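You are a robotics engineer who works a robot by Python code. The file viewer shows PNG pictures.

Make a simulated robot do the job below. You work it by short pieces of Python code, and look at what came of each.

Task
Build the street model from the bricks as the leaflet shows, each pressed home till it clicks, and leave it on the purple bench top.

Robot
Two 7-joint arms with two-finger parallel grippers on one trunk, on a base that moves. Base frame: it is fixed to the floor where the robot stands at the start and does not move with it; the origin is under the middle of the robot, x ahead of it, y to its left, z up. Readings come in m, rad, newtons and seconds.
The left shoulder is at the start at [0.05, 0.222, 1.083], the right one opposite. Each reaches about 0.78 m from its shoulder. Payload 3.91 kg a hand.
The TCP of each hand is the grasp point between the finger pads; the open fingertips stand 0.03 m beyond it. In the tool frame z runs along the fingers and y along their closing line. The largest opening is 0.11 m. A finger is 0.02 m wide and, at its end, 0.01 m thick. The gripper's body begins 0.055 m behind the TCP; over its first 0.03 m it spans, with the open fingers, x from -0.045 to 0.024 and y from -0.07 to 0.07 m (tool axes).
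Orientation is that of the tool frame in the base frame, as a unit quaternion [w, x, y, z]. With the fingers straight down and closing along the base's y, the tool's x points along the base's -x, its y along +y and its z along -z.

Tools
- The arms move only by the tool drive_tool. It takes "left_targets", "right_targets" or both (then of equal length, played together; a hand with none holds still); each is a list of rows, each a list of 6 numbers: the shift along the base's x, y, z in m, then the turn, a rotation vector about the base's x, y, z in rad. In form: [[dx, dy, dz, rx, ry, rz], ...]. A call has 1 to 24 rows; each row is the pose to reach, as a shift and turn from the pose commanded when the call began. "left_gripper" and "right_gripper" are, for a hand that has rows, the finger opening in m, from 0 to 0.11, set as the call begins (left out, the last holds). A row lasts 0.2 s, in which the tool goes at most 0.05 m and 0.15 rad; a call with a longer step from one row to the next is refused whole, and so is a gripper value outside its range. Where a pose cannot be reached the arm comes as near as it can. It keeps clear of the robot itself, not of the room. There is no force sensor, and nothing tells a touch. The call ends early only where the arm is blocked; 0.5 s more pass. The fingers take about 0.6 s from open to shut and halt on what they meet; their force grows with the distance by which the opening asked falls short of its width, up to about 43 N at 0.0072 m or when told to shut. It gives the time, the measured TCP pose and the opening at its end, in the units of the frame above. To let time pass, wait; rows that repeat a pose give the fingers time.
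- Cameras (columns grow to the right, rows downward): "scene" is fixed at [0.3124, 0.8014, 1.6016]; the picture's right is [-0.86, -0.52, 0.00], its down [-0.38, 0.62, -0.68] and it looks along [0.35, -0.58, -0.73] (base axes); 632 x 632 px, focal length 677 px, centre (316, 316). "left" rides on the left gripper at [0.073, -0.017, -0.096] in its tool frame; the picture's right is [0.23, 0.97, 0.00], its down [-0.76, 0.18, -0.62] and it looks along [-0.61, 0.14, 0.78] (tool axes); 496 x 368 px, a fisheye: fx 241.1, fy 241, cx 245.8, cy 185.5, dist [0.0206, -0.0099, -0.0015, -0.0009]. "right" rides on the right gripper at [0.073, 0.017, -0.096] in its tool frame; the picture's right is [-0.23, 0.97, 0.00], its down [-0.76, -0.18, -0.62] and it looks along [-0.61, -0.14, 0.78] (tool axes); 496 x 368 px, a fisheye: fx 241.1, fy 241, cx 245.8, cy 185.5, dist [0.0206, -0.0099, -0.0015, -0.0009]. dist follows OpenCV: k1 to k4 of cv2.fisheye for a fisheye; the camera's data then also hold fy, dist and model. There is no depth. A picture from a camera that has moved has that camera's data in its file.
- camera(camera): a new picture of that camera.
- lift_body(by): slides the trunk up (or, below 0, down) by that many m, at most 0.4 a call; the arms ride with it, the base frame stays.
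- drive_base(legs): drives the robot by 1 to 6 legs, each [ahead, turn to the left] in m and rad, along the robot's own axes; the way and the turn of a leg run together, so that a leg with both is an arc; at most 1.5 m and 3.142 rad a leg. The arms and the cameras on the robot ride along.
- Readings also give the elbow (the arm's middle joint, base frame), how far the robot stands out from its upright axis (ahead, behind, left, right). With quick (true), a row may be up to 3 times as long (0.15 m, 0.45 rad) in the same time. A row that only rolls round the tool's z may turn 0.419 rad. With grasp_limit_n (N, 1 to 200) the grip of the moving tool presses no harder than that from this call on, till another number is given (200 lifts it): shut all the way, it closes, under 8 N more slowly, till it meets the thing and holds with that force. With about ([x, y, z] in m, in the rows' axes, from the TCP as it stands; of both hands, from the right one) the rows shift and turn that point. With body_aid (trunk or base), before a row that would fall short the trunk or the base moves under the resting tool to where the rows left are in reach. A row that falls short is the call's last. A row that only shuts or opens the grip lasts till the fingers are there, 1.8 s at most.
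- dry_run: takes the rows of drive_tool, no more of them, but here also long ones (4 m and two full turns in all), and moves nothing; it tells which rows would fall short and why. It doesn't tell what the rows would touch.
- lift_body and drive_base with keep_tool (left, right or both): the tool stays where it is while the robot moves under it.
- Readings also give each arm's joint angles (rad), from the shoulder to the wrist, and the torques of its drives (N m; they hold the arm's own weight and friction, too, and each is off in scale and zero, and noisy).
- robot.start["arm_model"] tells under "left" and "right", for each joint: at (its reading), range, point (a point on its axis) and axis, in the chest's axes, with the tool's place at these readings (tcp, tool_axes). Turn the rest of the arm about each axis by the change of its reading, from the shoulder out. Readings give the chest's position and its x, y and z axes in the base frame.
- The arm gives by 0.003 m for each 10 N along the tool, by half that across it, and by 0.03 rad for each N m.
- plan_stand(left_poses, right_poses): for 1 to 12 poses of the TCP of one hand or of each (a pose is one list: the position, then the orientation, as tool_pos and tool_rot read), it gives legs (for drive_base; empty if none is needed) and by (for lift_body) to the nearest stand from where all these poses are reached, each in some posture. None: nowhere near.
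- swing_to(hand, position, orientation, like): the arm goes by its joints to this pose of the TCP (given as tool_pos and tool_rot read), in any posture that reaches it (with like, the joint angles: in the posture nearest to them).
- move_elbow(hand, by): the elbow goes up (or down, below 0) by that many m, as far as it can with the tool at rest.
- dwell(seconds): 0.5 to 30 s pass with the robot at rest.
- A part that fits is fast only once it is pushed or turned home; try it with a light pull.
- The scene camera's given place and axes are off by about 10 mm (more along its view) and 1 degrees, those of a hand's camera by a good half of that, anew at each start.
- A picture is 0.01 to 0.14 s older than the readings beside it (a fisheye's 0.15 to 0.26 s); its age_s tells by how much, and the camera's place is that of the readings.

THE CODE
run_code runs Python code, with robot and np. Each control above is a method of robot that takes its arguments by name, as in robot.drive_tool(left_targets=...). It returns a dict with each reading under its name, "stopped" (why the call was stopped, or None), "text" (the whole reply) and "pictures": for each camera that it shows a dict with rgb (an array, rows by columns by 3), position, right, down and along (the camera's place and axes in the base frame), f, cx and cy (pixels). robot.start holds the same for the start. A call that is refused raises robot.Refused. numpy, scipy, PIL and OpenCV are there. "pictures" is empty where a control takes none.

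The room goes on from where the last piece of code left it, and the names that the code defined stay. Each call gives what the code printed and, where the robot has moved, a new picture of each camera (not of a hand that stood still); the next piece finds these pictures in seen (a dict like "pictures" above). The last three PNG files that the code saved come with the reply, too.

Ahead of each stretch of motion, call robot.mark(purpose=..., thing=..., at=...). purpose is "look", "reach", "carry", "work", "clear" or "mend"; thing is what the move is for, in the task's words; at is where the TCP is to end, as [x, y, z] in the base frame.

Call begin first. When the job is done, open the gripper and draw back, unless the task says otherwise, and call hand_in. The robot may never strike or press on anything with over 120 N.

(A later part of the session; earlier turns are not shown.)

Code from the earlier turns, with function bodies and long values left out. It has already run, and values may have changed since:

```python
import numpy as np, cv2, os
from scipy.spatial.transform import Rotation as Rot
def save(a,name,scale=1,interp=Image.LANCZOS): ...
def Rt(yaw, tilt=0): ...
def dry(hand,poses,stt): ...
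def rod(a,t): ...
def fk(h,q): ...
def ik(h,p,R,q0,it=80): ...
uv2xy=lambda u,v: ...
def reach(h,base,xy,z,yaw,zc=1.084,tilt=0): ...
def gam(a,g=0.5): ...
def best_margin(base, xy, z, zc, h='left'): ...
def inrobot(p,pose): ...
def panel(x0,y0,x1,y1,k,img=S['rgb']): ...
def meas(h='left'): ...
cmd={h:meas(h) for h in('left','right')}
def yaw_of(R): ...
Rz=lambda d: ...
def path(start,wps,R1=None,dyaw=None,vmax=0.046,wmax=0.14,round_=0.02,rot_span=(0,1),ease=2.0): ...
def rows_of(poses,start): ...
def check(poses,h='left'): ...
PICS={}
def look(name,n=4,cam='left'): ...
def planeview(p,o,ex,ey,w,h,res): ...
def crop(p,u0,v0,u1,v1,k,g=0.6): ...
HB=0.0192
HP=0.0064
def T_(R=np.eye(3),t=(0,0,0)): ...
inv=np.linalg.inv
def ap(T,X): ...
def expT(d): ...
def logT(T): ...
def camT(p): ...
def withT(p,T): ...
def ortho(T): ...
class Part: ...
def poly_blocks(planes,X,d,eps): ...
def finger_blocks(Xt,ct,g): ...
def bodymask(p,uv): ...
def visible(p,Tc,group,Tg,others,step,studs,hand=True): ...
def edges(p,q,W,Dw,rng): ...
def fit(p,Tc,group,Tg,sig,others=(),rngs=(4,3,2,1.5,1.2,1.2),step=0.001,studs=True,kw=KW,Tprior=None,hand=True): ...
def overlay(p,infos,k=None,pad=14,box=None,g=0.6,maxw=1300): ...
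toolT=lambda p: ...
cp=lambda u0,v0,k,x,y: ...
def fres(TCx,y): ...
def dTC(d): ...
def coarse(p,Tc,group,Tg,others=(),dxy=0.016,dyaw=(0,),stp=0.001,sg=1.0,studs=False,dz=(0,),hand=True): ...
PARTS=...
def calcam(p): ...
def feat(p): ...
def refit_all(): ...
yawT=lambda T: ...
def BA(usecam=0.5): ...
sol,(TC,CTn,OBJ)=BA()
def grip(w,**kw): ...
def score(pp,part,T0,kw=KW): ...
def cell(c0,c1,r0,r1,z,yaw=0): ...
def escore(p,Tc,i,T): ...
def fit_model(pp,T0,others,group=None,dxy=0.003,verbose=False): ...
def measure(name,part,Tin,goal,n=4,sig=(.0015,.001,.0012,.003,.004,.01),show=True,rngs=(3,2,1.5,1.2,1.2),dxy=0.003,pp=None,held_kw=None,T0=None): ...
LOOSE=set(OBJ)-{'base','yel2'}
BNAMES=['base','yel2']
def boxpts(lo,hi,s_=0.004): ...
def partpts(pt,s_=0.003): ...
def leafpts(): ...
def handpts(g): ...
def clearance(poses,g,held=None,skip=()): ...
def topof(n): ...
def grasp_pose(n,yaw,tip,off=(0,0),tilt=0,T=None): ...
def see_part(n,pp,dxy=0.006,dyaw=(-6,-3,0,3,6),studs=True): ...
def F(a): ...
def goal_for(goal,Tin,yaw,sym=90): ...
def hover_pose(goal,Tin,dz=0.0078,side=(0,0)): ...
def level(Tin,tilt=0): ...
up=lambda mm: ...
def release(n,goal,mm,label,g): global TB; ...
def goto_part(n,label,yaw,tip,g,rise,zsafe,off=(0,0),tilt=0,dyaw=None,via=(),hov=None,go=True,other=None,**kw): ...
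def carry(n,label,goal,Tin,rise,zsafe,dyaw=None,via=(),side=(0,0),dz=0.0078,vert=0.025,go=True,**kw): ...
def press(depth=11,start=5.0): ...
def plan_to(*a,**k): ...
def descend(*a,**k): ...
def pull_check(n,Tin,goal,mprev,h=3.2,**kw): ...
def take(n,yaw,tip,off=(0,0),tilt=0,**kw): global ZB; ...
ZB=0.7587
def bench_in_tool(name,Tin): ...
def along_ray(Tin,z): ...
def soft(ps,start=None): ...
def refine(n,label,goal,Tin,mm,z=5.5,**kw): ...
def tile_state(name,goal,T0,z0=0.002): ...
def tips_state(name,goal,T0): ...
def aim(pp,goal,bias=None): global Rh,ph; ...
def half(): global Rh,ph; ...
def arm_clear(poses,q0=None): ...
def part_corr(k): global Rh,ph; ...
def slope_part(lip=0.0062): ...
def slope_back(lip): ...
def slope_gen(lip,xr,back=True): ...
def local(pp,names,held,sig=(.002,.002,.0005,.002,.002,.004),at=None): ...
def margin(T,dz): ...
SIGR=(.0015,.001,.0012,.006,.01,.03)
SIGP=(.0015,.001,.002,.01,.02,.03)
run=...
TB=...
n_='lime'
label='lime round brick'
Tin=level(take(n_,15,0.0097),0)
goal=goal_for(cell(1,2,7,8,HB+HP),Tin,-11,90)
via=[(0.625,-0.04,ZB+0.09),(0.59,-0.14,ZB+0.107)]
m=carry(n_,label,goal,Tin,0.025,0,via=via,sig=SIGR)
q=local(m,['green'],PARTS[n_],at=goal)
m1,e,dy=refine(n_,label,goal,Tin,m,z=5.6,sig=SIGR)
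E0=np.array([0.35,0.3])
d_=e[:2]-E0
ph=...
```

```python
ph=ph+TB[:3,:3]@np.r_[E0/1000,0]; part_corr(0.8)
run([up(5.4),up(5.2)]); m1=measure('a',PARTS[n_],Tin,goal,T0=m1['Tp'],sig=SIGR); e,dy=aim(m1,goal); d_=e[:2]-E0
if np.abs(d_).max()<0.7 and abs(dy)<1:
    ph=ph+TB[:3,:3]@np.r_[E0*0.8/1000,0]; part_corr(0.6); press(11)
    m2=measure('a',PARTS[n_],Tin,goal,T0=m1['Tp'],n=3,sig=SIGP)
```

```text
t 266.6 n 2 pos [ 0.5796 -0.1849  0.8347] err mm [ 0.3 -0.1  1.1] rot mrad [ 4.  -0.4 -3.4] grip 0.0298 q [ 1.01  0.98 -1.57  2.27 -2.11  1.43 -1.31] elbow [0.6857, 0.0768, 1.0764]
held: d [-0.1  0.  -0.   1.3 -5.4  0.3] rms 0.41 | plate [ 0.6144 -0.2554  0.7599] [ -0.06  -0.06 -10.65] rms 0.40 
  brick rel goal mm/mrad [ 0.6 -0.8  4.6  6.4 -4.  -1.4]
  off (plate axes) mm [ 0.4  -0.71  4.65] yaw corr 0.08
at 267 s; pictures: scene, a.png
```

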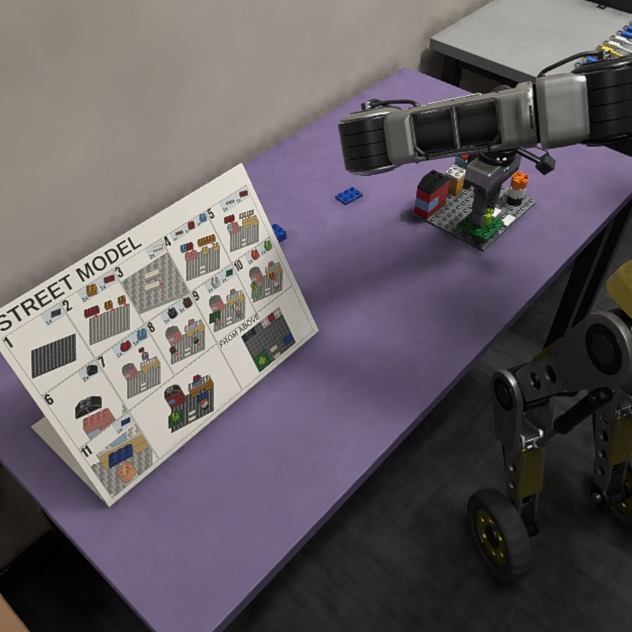

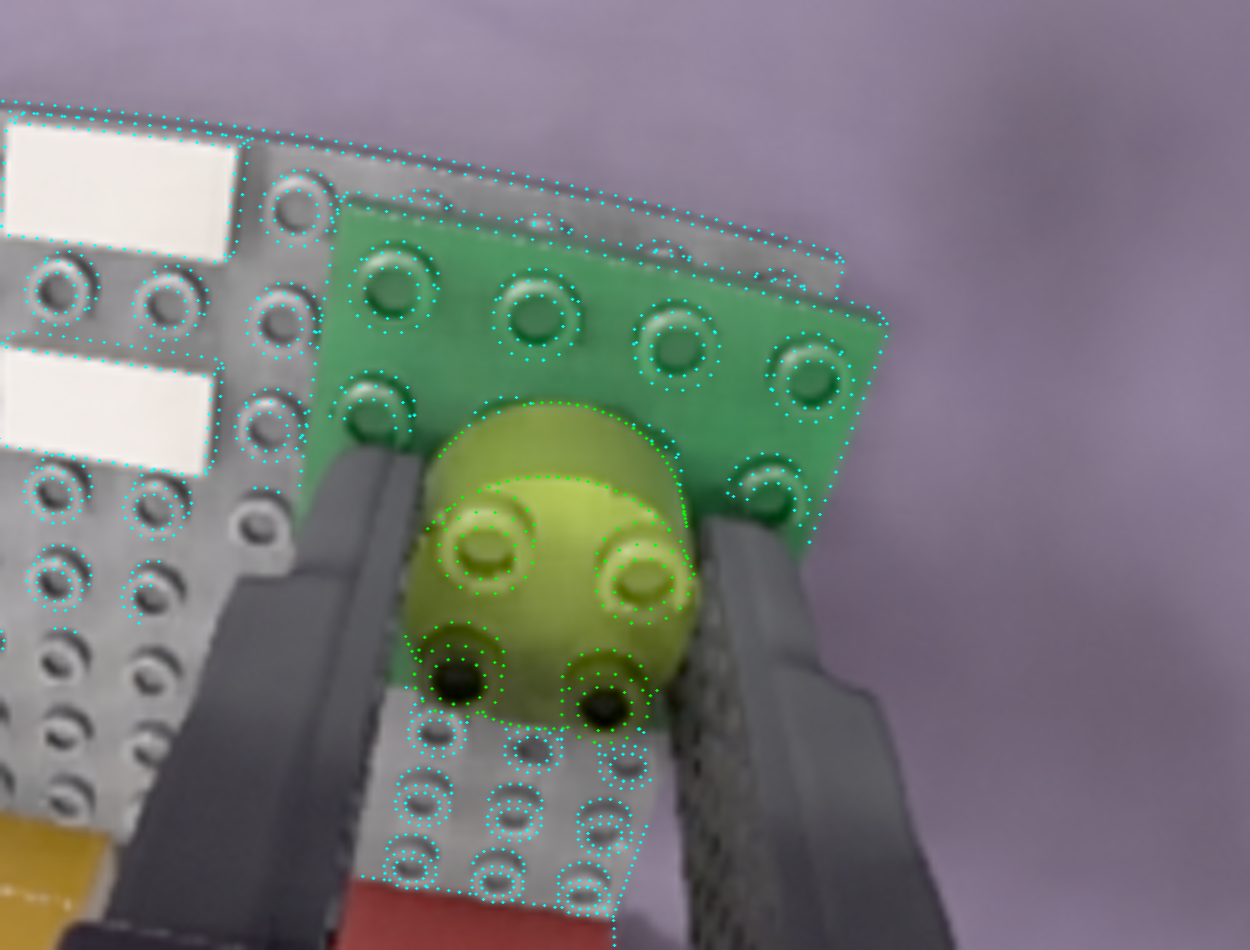

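```python
ph=ph+TB[:3,:3]@np.r_[E0/1000,0]; part_corr(0.65); press(11,start=4.7)
m2=measure('a',PARTS[n_],Tin,goal,T0=m1['Tp'],n=3,sig=SIGP)
```

```text
t 268.4 n 8 pos [ 0.5799 -0.1851  0.8289] err mm [ 0.5 -0.9 11. ] rot mrad [ 5.6 -4.5 -2.3] grip 0.0298 q [ 1.03  0.97 -1.61  2.25 -2.12  1.4  -1.31] elbow [0.687, 0.0738, 1.0795]
  torques [1.77, 0.17, -0.29, -0.65, -0.52, -1.28, -0.05]
held: d [-0.2  0.   0.2  1.7 -5.5  1.4] rms 0.45 | plate [ 0.6148 -0.2564  0.7597] [  0.03  -0.13 -10.49] rms 0.41 
  brick rel goal mm/mrad [ 0.6  0.2 -0.8  7.5 -6.6 -1.1]
at 268 s; pictures: scene, left, a.png
```

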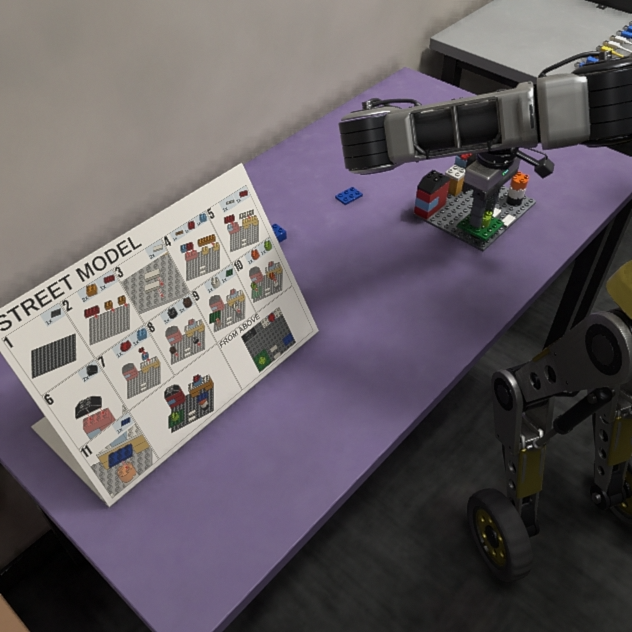

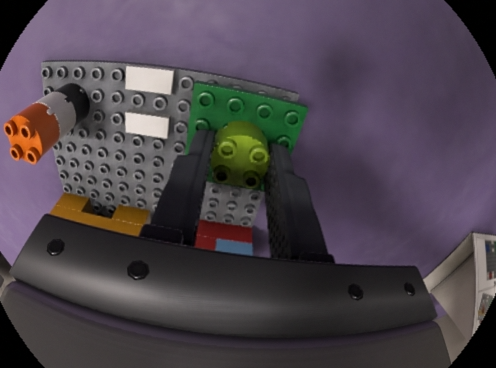

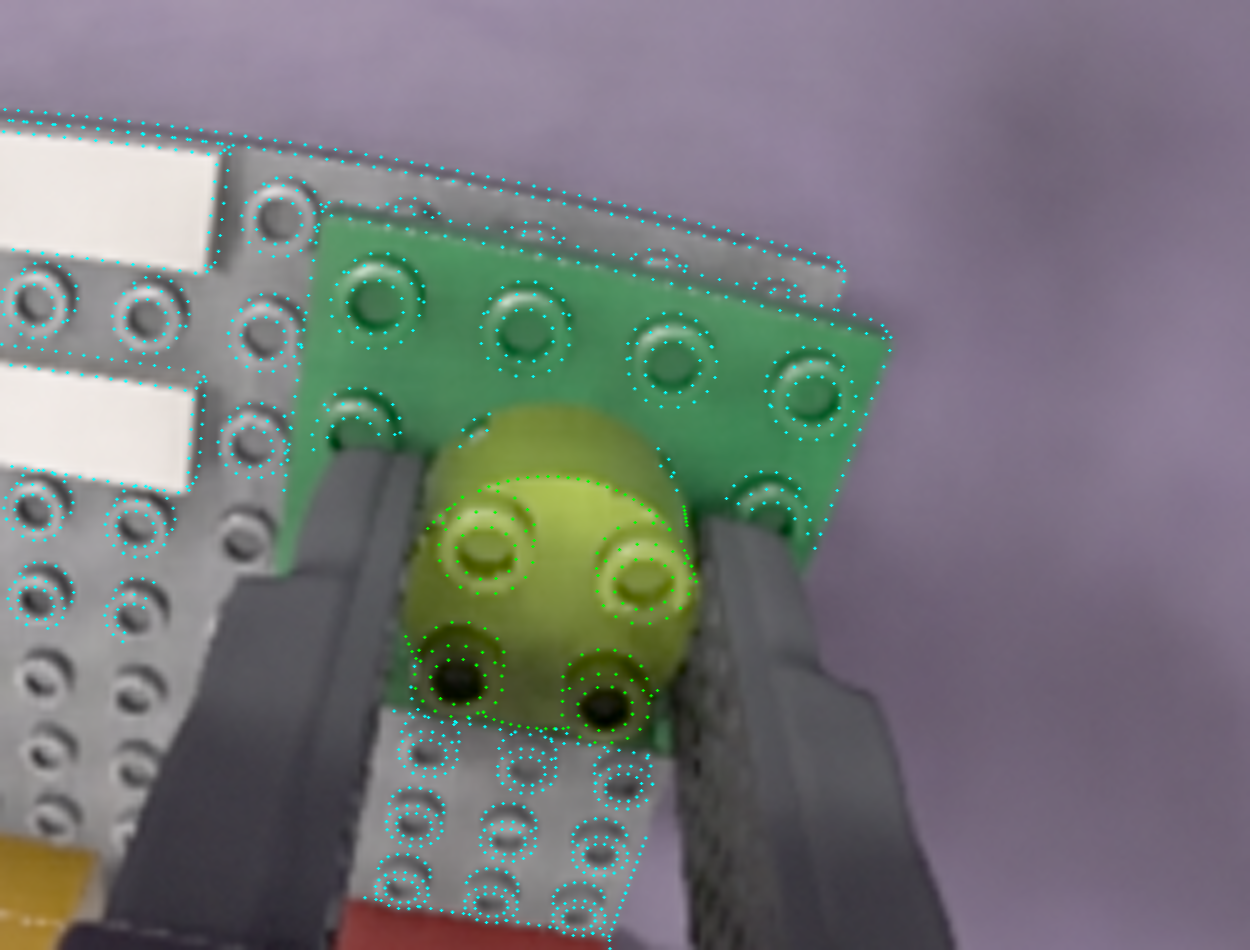

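```python
ok,m3=pull_check(n_,Tin,goal,m2,h=3.8,sig=SIGP)
print('tool over plate',[(inv(mm_['Tp'])@toolT(mm_))[:3,3].round(4) for mm_ in (m2,m3)])
if ok:
    release(n_,goal,m3,label,0.052)
    TB=T_(Rz(-10.55),[0.6145,-0.2558,TB[2,3]])
    print(PARTS['blue23'].a,PARTS['blue23'].b,yawT(OBJ['blue23']))
    goto_part('blue23','blue 2x3 plate',71,0.0022,0.052,0.04,0,off=(0,0.008),hov=0.018,via=[(0.62,-0.178,ZB+0.155),(0.745,-0.165,ZB+0.155),(0.835,-0.155,ZB+0.085)],go=False)
print([k for k in PICS.keys()][:40])
```

```text
t 269.6 n 4 pos [ 0.579  -0.183   0.8327] err mm [-0.4  1.2 -0. ] rot mrad [ 6.  -0.5 -2.3] grip 0.0298 q [ 1.03  0.98 -1.6   2.26 -2.11  1.41 -1.31] elbow [0.6884, 0.0762, 1.0803]
held: d [-0.   0.   0.   2.1 -9.7  0.6] rms 0.45 | plate [ 0.6134 -0.254   0.7622] [  0.59   0.58 -10.5 ] rms 0.41 
  brick rel goal mm/mrad [  0.8   0.3  -0.9  -2.2 -19.3  -1.6]
  gap change in the pull -0.03 mm, hand rose 3.8
tool over plate [array([-0.0472,  0.0638,  0.0693]), array([-0.0475,  0.0643,  0.0694])]
t 270.1 n 1 pos [ 0.5806 -0.1839  0.8298] err mm [1.2 0.3 0.7] rot mrad [ 1.8 -2.2 -0.3] grip 0.0298 q [ 1.03  0.98 -1.61  2.26 -2.12  1.4  -1.31] elbow [0.6858, 0.0791, 1.078]
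t 270.7 n 1 pos [ 0.5806 -0.1839  0.8299] err mm [1.2 0.3 0.8] rot mrad [ 1.8 -2.2 -0.3] grip 0.052 q [ 1.03  0.98 -1.61  2.26 -2.12  1.4  -1.31] elbow [0.6858, 0.0791, 1.078]
0.0158 0.0238 -18.848223809509193
16 every row is in reach | 0:on:lime 10, 12:blue23 17, 13:blue23 15, 14:blue23 15, 15:blue23 15, 16:blue23 10
['yel2_pick', 'yel2_open', 'yel2_shut', 'yel2_place', 'a', 'yel1_pick', 'yel1_open', 'yel1_shut', 'pull', 'red24b_pick', 'red24b_open', 'red24b_shut', 'tile1_pick', 'tile1_open', 'tile1_shut', 'b', 'tile2_pick', 'tile2_open', 'tile2_shut', 'yel26_pick', 'yel26_open', 'yel26_shut', 'red22_pick', 'red22_open', 'red22_shut', 'lblue2_pick', 'lblue2_open', 'lblue2_shut', 'white26_pick', 'white26_open', 'white26_shut', 'red24a_pick', 'red24a_open', 'red24a_shut', 'slope1_pick', 'slope1_open', 'slope1_shut', 'slope2_pick', 'slope2_open', 'slope2_shut']
at 271 s; pictures: scene, left
```

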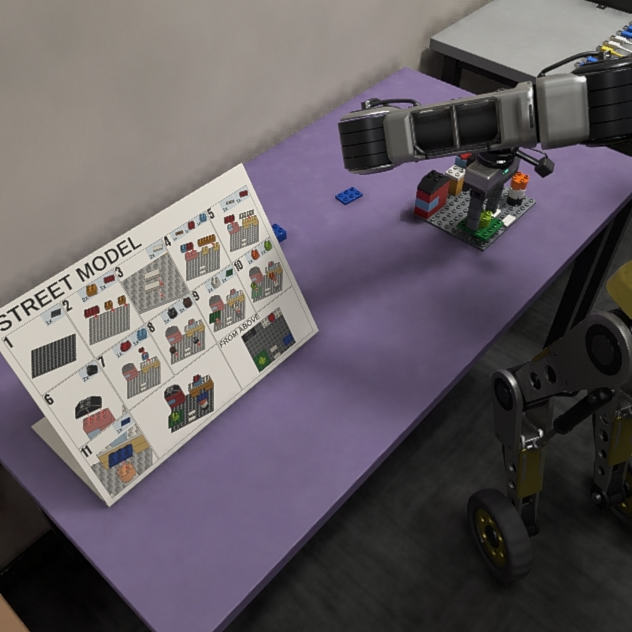

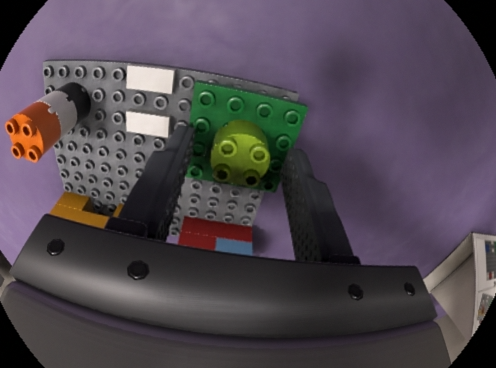

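```python
import cv2, glob, os
from PIL import Image
ims=[robot.camera(camera='scene')['pictures']['scene']['rgb'].astype(float) for _ in range(8)]
av=np.mean(ims,0)
src=np.float32([[-75,372],[243,163],[317,331],[108,505]])
# leaflet corners: top-left is out of the picture, so rectify from a looser guess
src=np.float32([[-37,325],[243,163],[317,331],[108,505]])
W,H=1500,1060
M=cv2.getPerspectiveTransform(src,np.float32([[0,0],[W,0],[W,H],[0,H]]))
r=cv2.warpPerspective(av.astype(np.float32),M,(W,H),flags=cv2.INTER_CUBIC)
r=np.clip(r+0.8*(r-cv2.GaussianBlur(r,(0,0),5)),0,255)
Image.fromarray((255*(r/255)**0.75).astype(np.uint8)).save('leaf_now.png')
print(sorted(glob.glob('*.png')))
```

```text
['L.png', 'R.png', 'a.png', 'b.png', 'blue24.png', 'body.png', 'bricks.png', 'c.png', 'floor.png', 'grasp.png', 'green22.png', 'leaf.png', 'leaf2.png', 'leaf_now.png', 'p1.png', 'p2.png', 'p3.png', 'slope2.png', 't.png', 'top.png']
at 271 s; pictures: leaf_now.png
```

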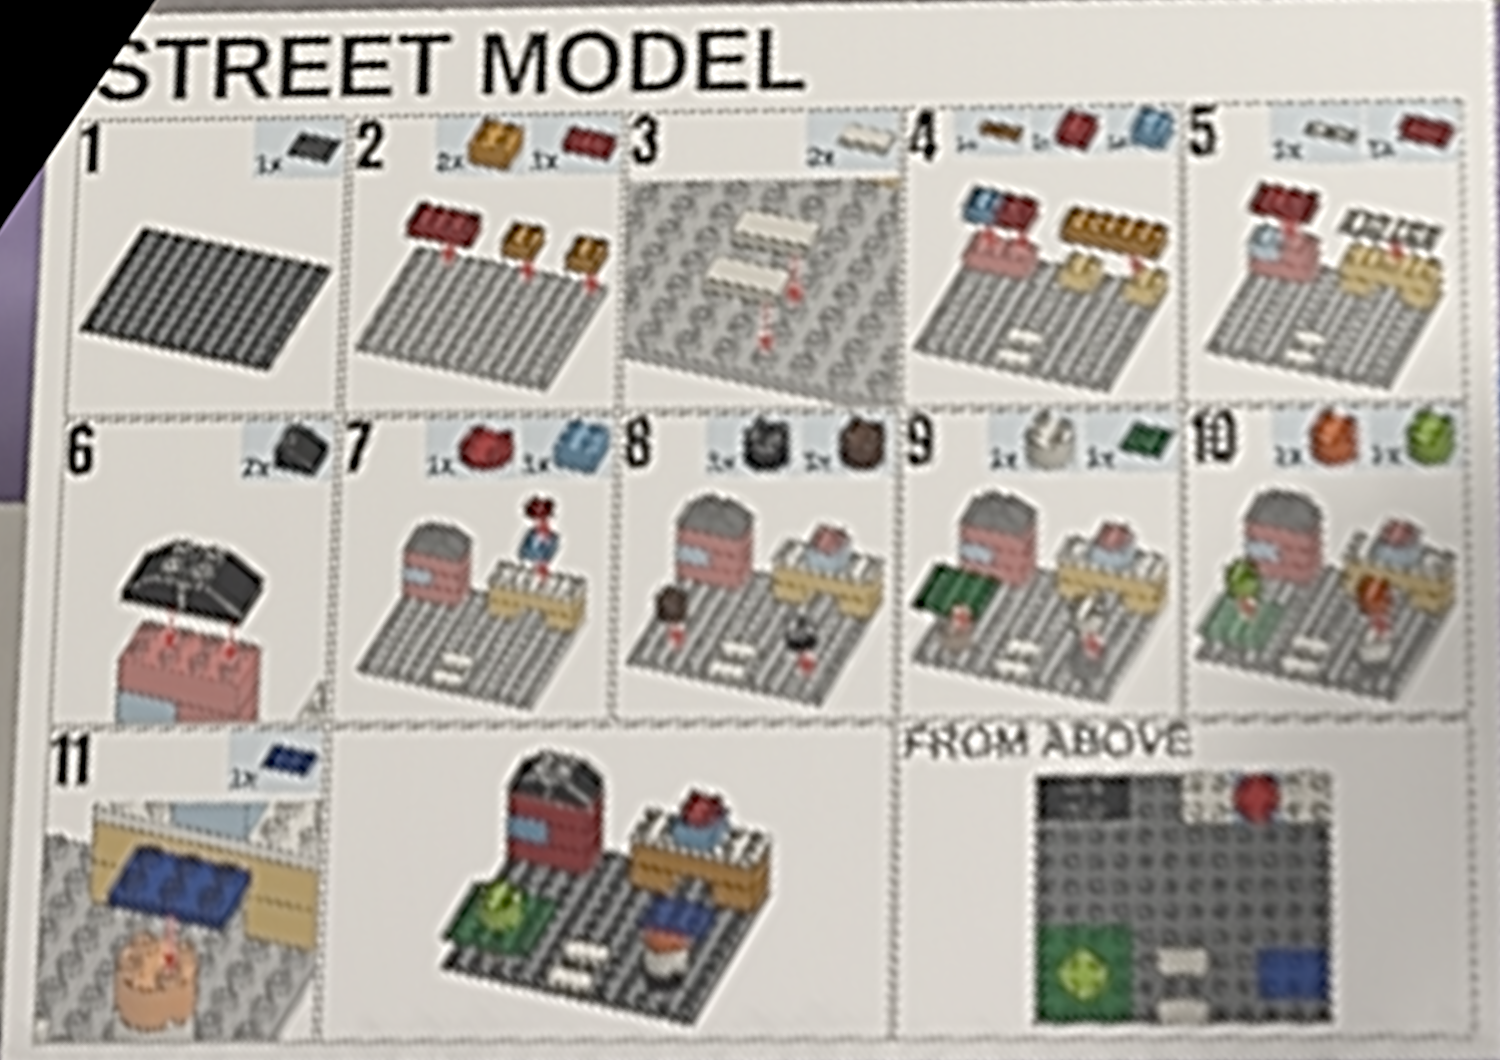

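```python
pp=goto_part('blue23','blue 2x3 plate',71,0.0022,0.052,0.04,0,off=(0,0.008),hov=0.018,via=[(0.62,-0.178,ZB+0.155),(0.745,-0.165,ZB+0.155),(0.835,-0.155,ZB+0.085)])
```

```text
16 every row is in reach | 0:on:lime 10, 12:blue23 17, 13:blue23 15, 14:blue23 15, 15:blue23 15, 16:blue23 10
t 274.0 n 16 pos [ 0.8478 -0.1544  0.8093] err mm [-1.  -0.1  0.4] rot mrad [0.5 2.8 5.2] grip 0.052 q [ 1.09  0.97 -1.42  1.31 -1.77  1.27 -0.87] elbow [0.6917, 0.0693, 1.0881]
blue23 [ 0.8463 -0.1625  0.7582] yaw -19.5 rms 0.27 moved mm [-0.  -0.6  0.9]
at 274 s; pictures: scene, left, a.png
```

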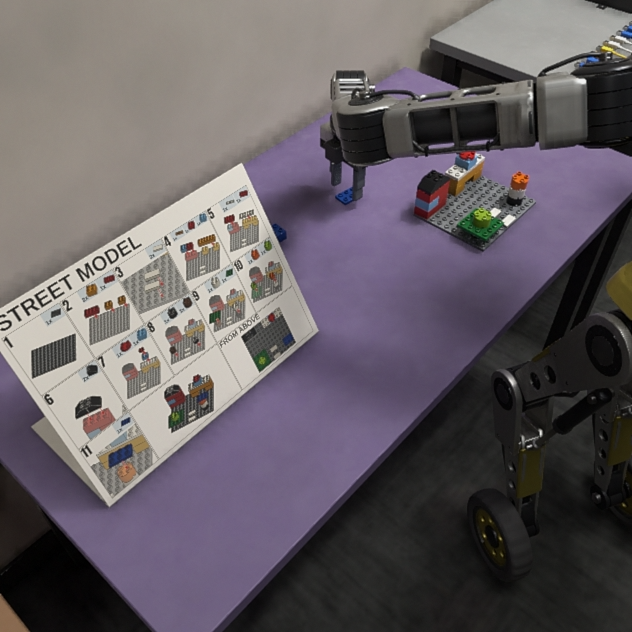

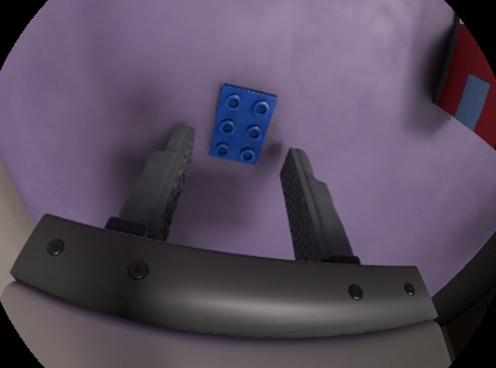

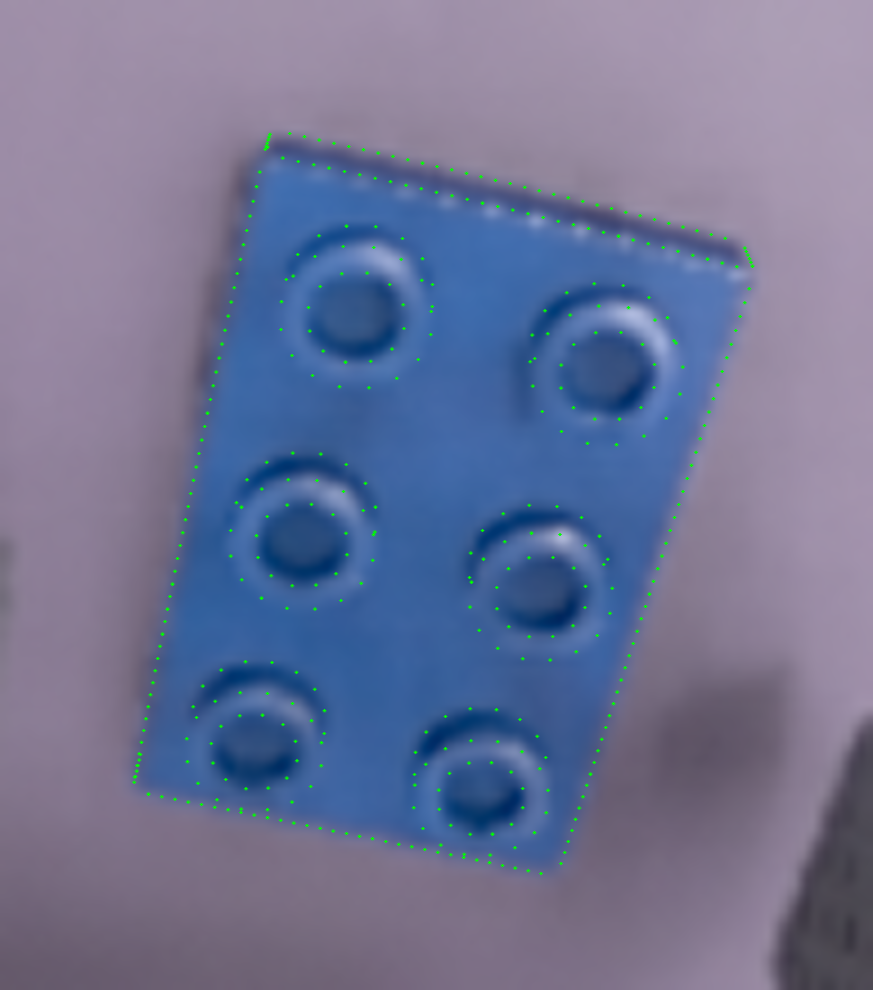

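```python
n_='blue23'; label='blue 2x3 plate'
Tin=level(take(n_,71,0.0024,off=(0,0.008)),0)
print(Tin.round(4))
goal=goal_for(cell(9,11,7,8,3*HB),Tin,79,180)
Th=hover_pose(goal,Tin,0); print('TCP in plate frame',ap(inv(TB),Th[:3,3]).round(4),'post at',cell(9,10,7,8,0)[:3,3].round(4))
via=[(0.755,-0.20,ZB+0.15),(0.61,-0.28,ZB+0.15)]
carry(n_,label,goal,Tin,0.03,0,via=via,go=False)
```

```text
t 274.9 n 4 pos [ 0.8504 -0.1536  0.7903] err mm [0.4 1.2 0.1] rot mrad [1.  5.6 4.4] grip 0.052 q [ 1.06  0.94 -1.42  1.26 -1.78  1.23 -0.9 ] elbow [0.6901, 0.0676, 1.0802]
t 275.9 n 1 pos [ 0.8509 -0.1533  0.791 ] err mm [0.9 1.5 0.8] rot mrad [2.1 3.9 4.4] grip 0.0308 q [ 1.06  0.94 -1.42  1.26 -1.78  1.23 -0.9 ] elbow [0.6915, 0.0635, 1.0815]
open: in tool [ 7.5  0.1 32. ] ideal [ 8.  -0.  32.4] z 0.7583 rms 0.29
shut: in tool [ 7.6  0.1 32.4] d [-0.1 -0.1 -0.4  3.4 -1.1  7.1] rms 0.30
[[-7.10e-03 -1.00e+00  0.00e+00  7.60e-03]
 [-1.00e+00  7.10e-03  0.00e+00  1.00e-04]
 [ 0.00e+00  0.00e+00 -1.00e+00  3.24e-02]
 [ 0.00e+00  0.00e+00  0.00e+00  1.00e+00]]
TCP in plate frame [-0.0478 -0.0644  0.0964] post at [-0.048  -0.064   0.0064]
14 every row is in reach yaw 79 | 9:on:orange 20, 10:on:orange 6, 11:on:orange 4, 12:on:orange 3, 13:on:orange 3
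at 276 s; pictures: scene, left, grasp.png
```

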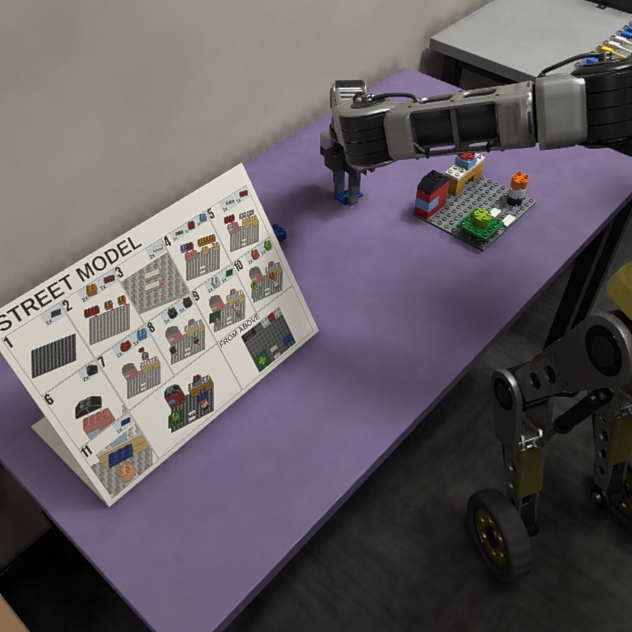

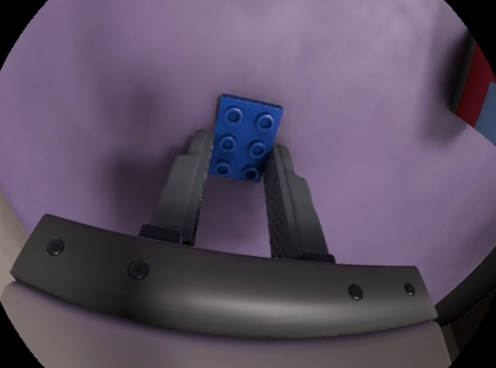

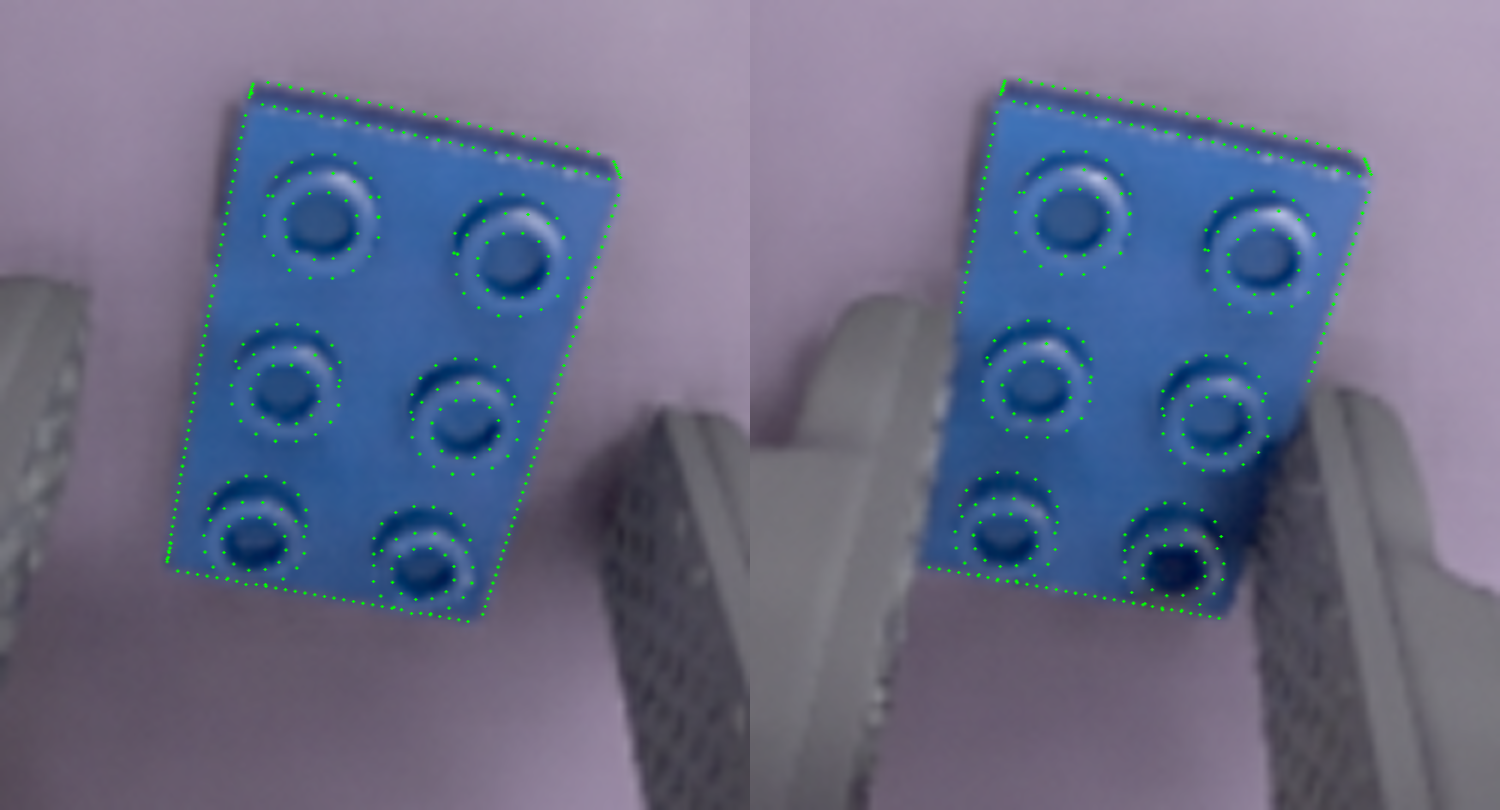

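```python
m=carry(n_,label,goal,Tin,0.03,0,via=via,sig=SIGR)
```

```text
14 every row is in reach yaw 79 | 9:on:orange 20, 10:on:orange 6, 11:on:orange 4, 12:on:orange 3, 13:on:orange 3
t 279.1 n 14 pos [ 0.5568 -0.3106  0.8635] err mm [ 1.1 -0.3  0.3] rot mrad [-1.   4.4 -1.4] grip 0.0308 q [ 1.12  0.54 -1.49  1.98 -1.98  1.58  0.34] elbow [0.686, -0.0503, 1.0585]
held: d [ 0.  -0.1 -0.   7.4 -2.5 -1.6] rms 0.33 | plate [ 0.616  -0.2566  0.7594] [  0.1   -0.21 -10.57] rms 0.40 
  brick rel goal mm/mrad [-0.4  0.4  7.9  3.9  5.2 -2.6]
  off (plate axes) mm [-0.48  0.22  7.93] yaw corr 0.15
at 279 s; pictures: scene, left, a.png
```

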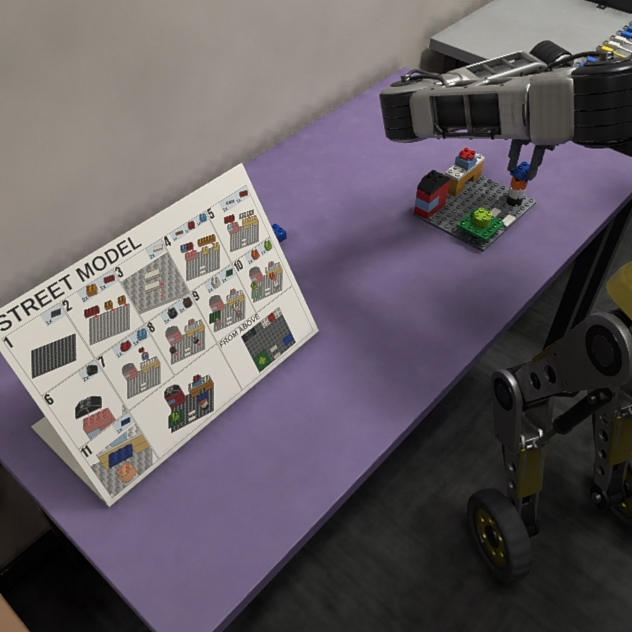

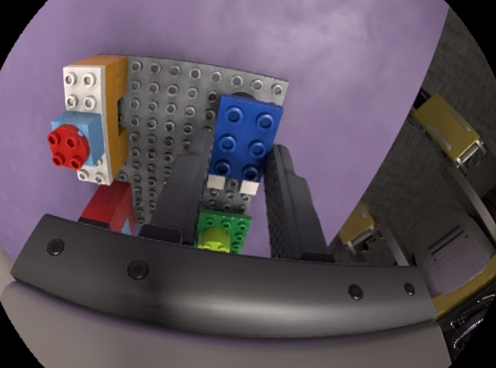

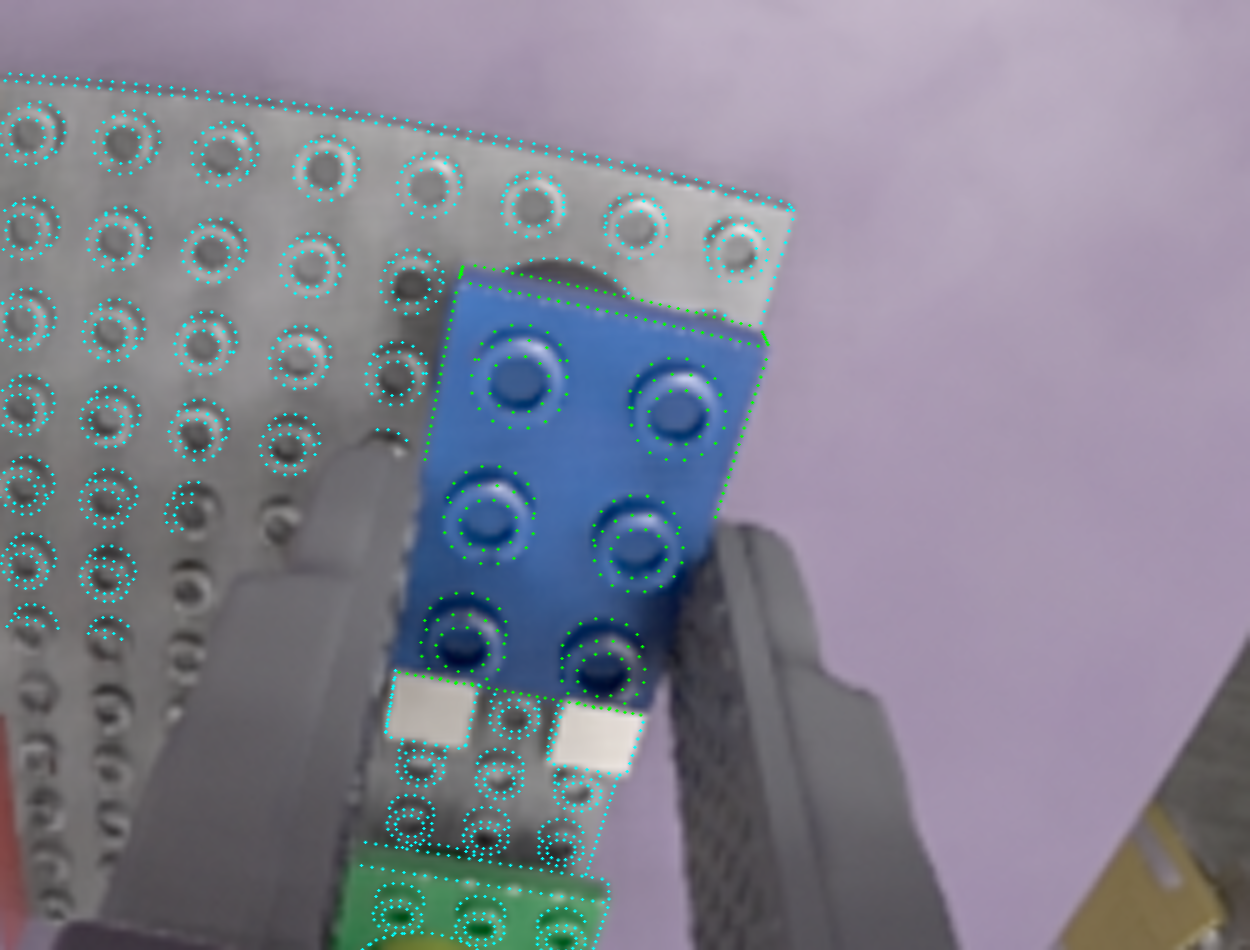

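```python
part_corr(0.0); ph=ph+TB[:3,:3]@np.array([0,-0.0003,0])
m1,e,dy=refine(n_,label,goal,Tin,m,z=5.5,sig=SIGR)
E0=np.array([0.05,0.1]); d_=e[:2]-E0
if np.abs(d_).max()<0.65 and abs(dy)<1:
    part_corr(0.75); press(11)
    m2=measure('a',PARTS[n_],Tin,goal,T0=m1['Tp'],n=3,sig=SIGP)
```

```text
t 279.8 n 3 pos [ 0.5571 -0.3095  0.861 ] err mm [1.4 1.1 0.2] rot mrad [-1.   4.4 -2.9] grip 0.0308 q [ 1.12  0.54 -1.49  1.98 -1.99  1.57  0.34] elbow [0.6884, -0.0536, 1.0568]
held: d [ 0.  -0.  -0.1  7.1 -3.  -3. ] rms 0.33 | plate [ 0.6159 -0.2546  0.7587] [  0.09  -0.17 -10.63] rms 0.40 
  brick rel goal mm/mrad [ 0.3 -0.4  6.   3.8  4.  -4.4]
  off (plate axes) mm [ 0.16 -0.63  6.04] yaw corr 0.25
at 280 s; pictures: scene, a.png
```

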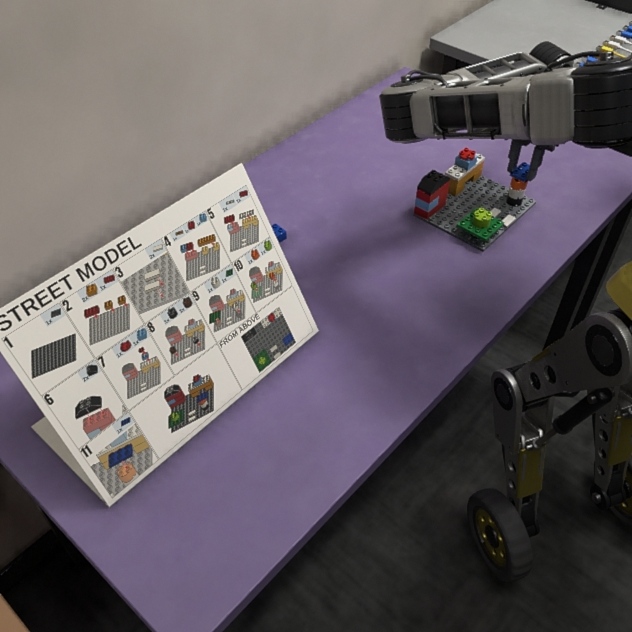

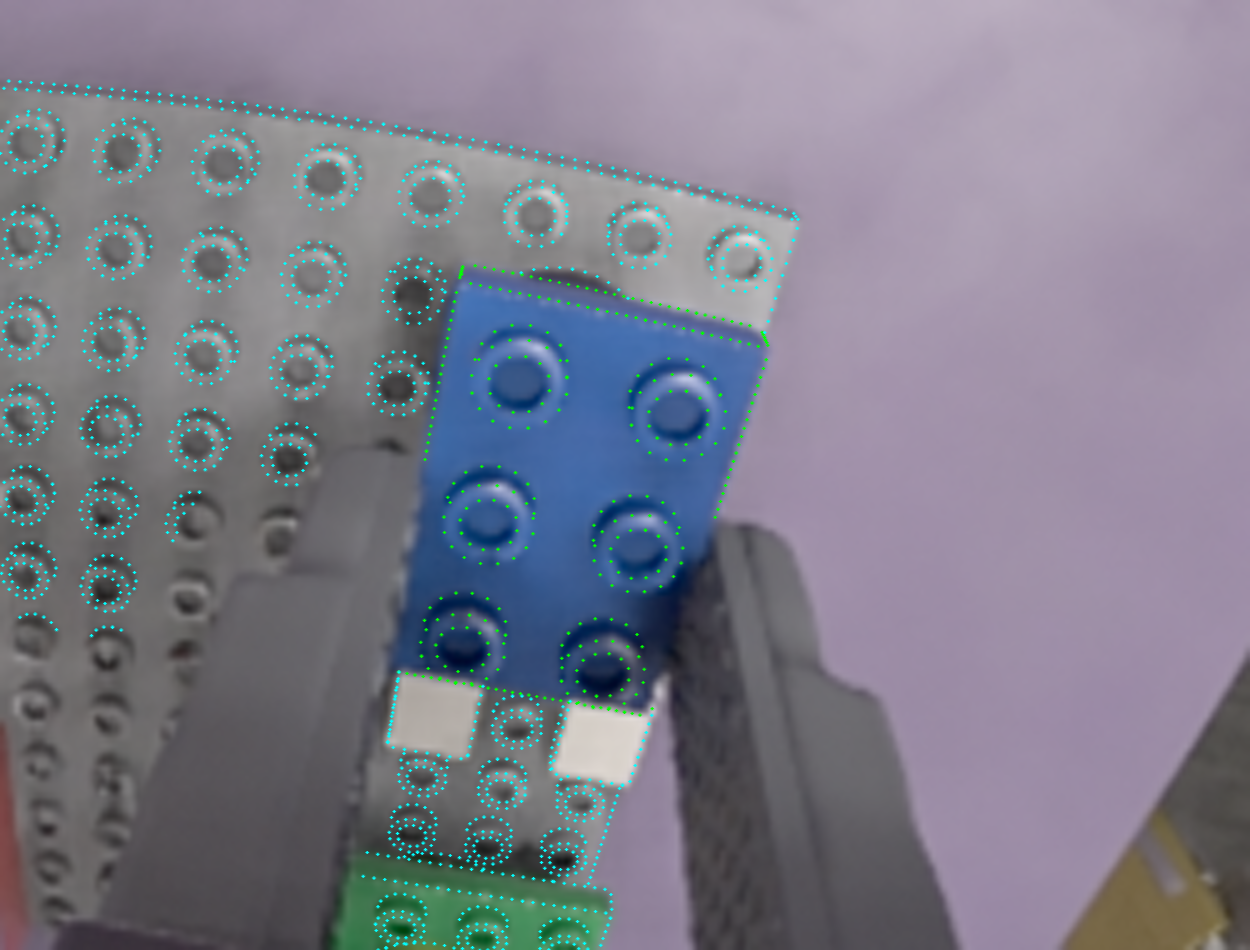

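```python
ph=ph+TB[:3,:3]@np.array([0,0.00015,0]); press(11,start=5.2)
m2=measure('a',PARTS[n_],Tin,goal,T0=m1['Tp'],n=3,sig=SIGP)
```

```text
t 281.5 n 8 pos [ 0.5548 -0.3103  0.8553] err mm [-0.8 -0.5 11.5] rot mrad [-0.  -0.  -0.1] grip 0.0308 q [ 1.1   0.53 -1.5   1.97 -2.    1.57  0.34] elbow [0.6849, -0.0508, 1.0542]
  torques [4.9, 0.08, 0.73, -0.24, -0.57, -1.22, 0.02]
held: d [ 0.   0.  -0.1 10.7 -4.1 -2.8] rms 0.32 | plate [ 0.614  -0.2559  0.7593] [  0.05  -0.07 -10.55] rms 0.39 
  brick rel goal mm/mrad [-0.3  0.1 -0.4  9.7 -2.8  1.5]
at 282 s; pictures: scene, left, a.png
```

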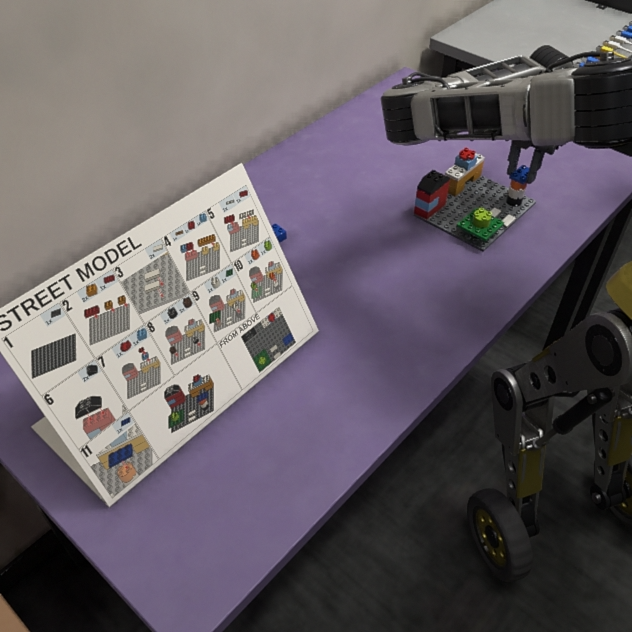

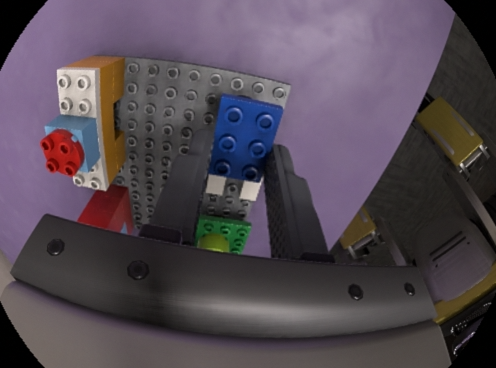

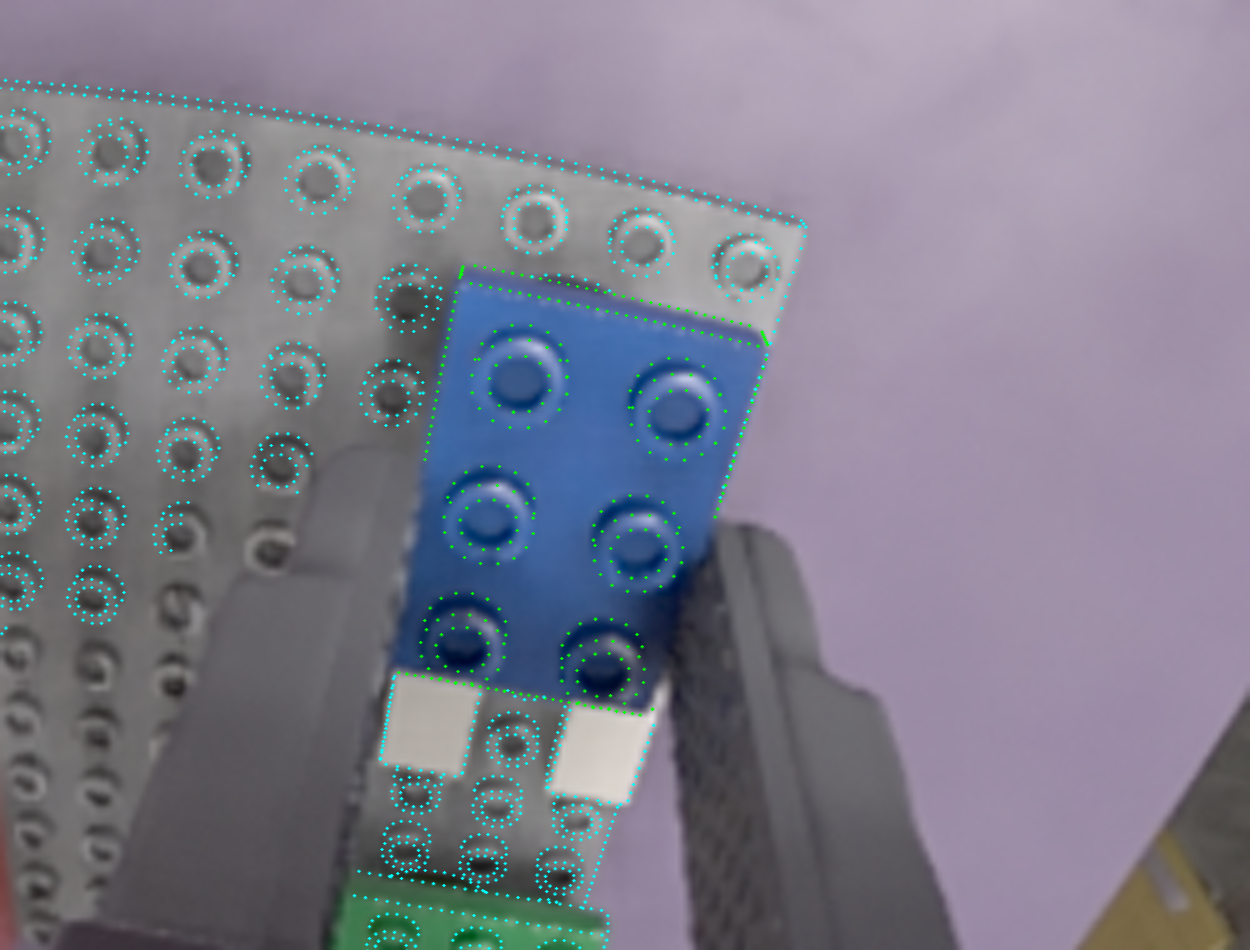

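```python
ok,m3=pull_check(n_,Tin,goal,m2,h=3.8,sig=SIGP)
print('tool over plate',[(inv(mm_['Tp'])@toolT(mm_))[:3,3].round(4) for mm_ in (m2,m3)])
if ok:
    release(n_,goal,m3,label,0.052)
    TB=T_(Rz(-10.57),[0.6150,-0.2557,TB[2,3]])
    pc,Rc=cmd['left']; end=np.array([0.635,-0.14,ZB+0.24])
    ps=soft(path(cmd['left'],[pc+[0,0,0.06],end],round_=0.012))
    c1=check(ps); print(len(ps),c1,clearance(ps,0.052))
    if c1.startswith('every'):
        robot.mark(purpose='clear',thing='street model',at=F(end)); run(ps)
```

```text
t 282.6 n 4 pos [ 0.5554 -0.3093  0.8594] err mm [-0.2  0.5  0.8] rot mrad [-2.6  3.1  2.7] grip 0.0308 q [ 1.11  0.54 -1.5   1.98 -2.    1.57  0.35] elbow [0.6866, -0.0512, 1.0551]
held: d [ 0.   0.1 -0.2 12.6 -3.6 -2. ] rms 0.31 | plate [ 0.6138 -0.2553  0.7622] [ -0.38   0.34 -10.41] rms 0.41 
  brick rel goal mm/mrad [-0.3  0.2 -0.2 16.2 -6.9  2.8]
  gap change in the pull 0.15 mm, hand rose 4.1
tool over plate [array([-0.0481, -0.0642,  0.0962]), array([-0.0482, -0.0643,  0.0965])]
t 283.0 n 1 pos [ 0.5571 -0.3094  0.857 ] err mm [1.5 0.4 2. ] rot mrad [-0.  -0.   1.4] grip 0.0308 q [ 1.11  0.54 -1.5   1.98 -2.    1.57  0.35] elbow [0.687, -0.0504, 1.0559]
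t 283.6 n 1 pos [ 0.5571 -0.3095  0.8571] err mm [1.5 0.3 2.1] rot mrad [-0.3 -2.8  1.4] grip 0.0515 q [ 1.11  0.54 -1.5   1.98 -2.    1.57  0.35] elbow [0.687, -0.0504, 1.0559]
11 every row is in reach 0:on:blue23 10
t 285.9 n 11 pos [ 0.635  -0.138   0.9996] err mm [-0.   2.   0.9] rot mrad [-1.3  1.5 -0.1] grip 0.0515 q [ 1.27  1.27 -1.17  2.38 -1.55  1.71  0.01] elbow [0.674, 0.1425, 1.1487]
at 286 s; pictures: scene, left
```

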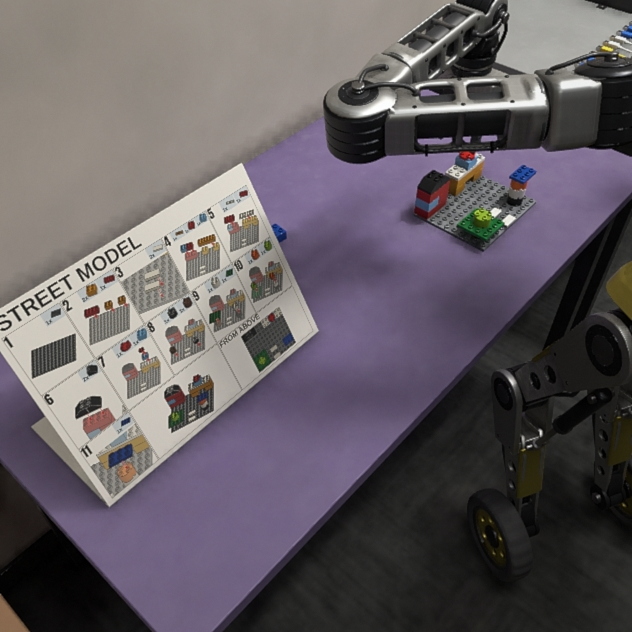

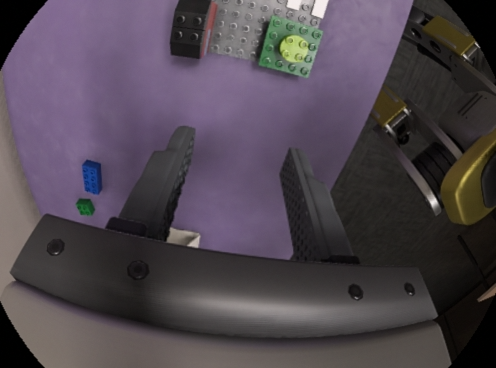

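```python
ims=[robot.camera(camera='scene')['pictures']['scene']['rgb'].astype(float) for _ in range(8)]
av=np.mean(ims,0)
c=av[135:265,395:555]; c=cv2.resize(c.astype(np.float32),None,fx=8,fy=8,interpolation=cv2.INTER_CUBIC)
c=np.clip(c+0.7*(c-cv2.GaussianBlur(c,(0,0),7)),0,255)
Image.fromarray((255*(c/255)**0.75).astype(np.uint8)).save('final_scene.png')
pf=look('final',4); Tp,ip=fit_model(pf,TB,[]); print(Tp[:3,3].round(4),Rot.from_matrix(Tp[:3,:3]).as_euler('xyz',degrees=True).round(2),'rms %.2f'%ip['rms'])
save(overlay(pf,[ip],k=6,box=(150,0,350,100)),'final_left.png')
r=robot.camera(camera='right')['pictures']['right']['rgb']; Image.fromarray(r).resize((992,736),Image.BICUBIC).save('final_right.png')
print(len(BNAMES),BNAMES,LOOSE)
```

```text
[ 0.6147 -0.2545  0.759 ] [ -0.07   0.06 -10.53] rms 0.45
22 ['base', 'yel2', 'yel1', 'red24b', 'tile1', 'tile2', 'yel26', 'red22', 'lblue2', 'white26', 'red24a', 'slope1', 'slope2', 'lblue', 'redR', 'black', 'brown', 'whiteR', 'green', 'orange', 'lime', 'blue23'] {'green22', 'blue24'}
at 286 s; pictures: final_scene.png, final_left.png, final_right.png
```

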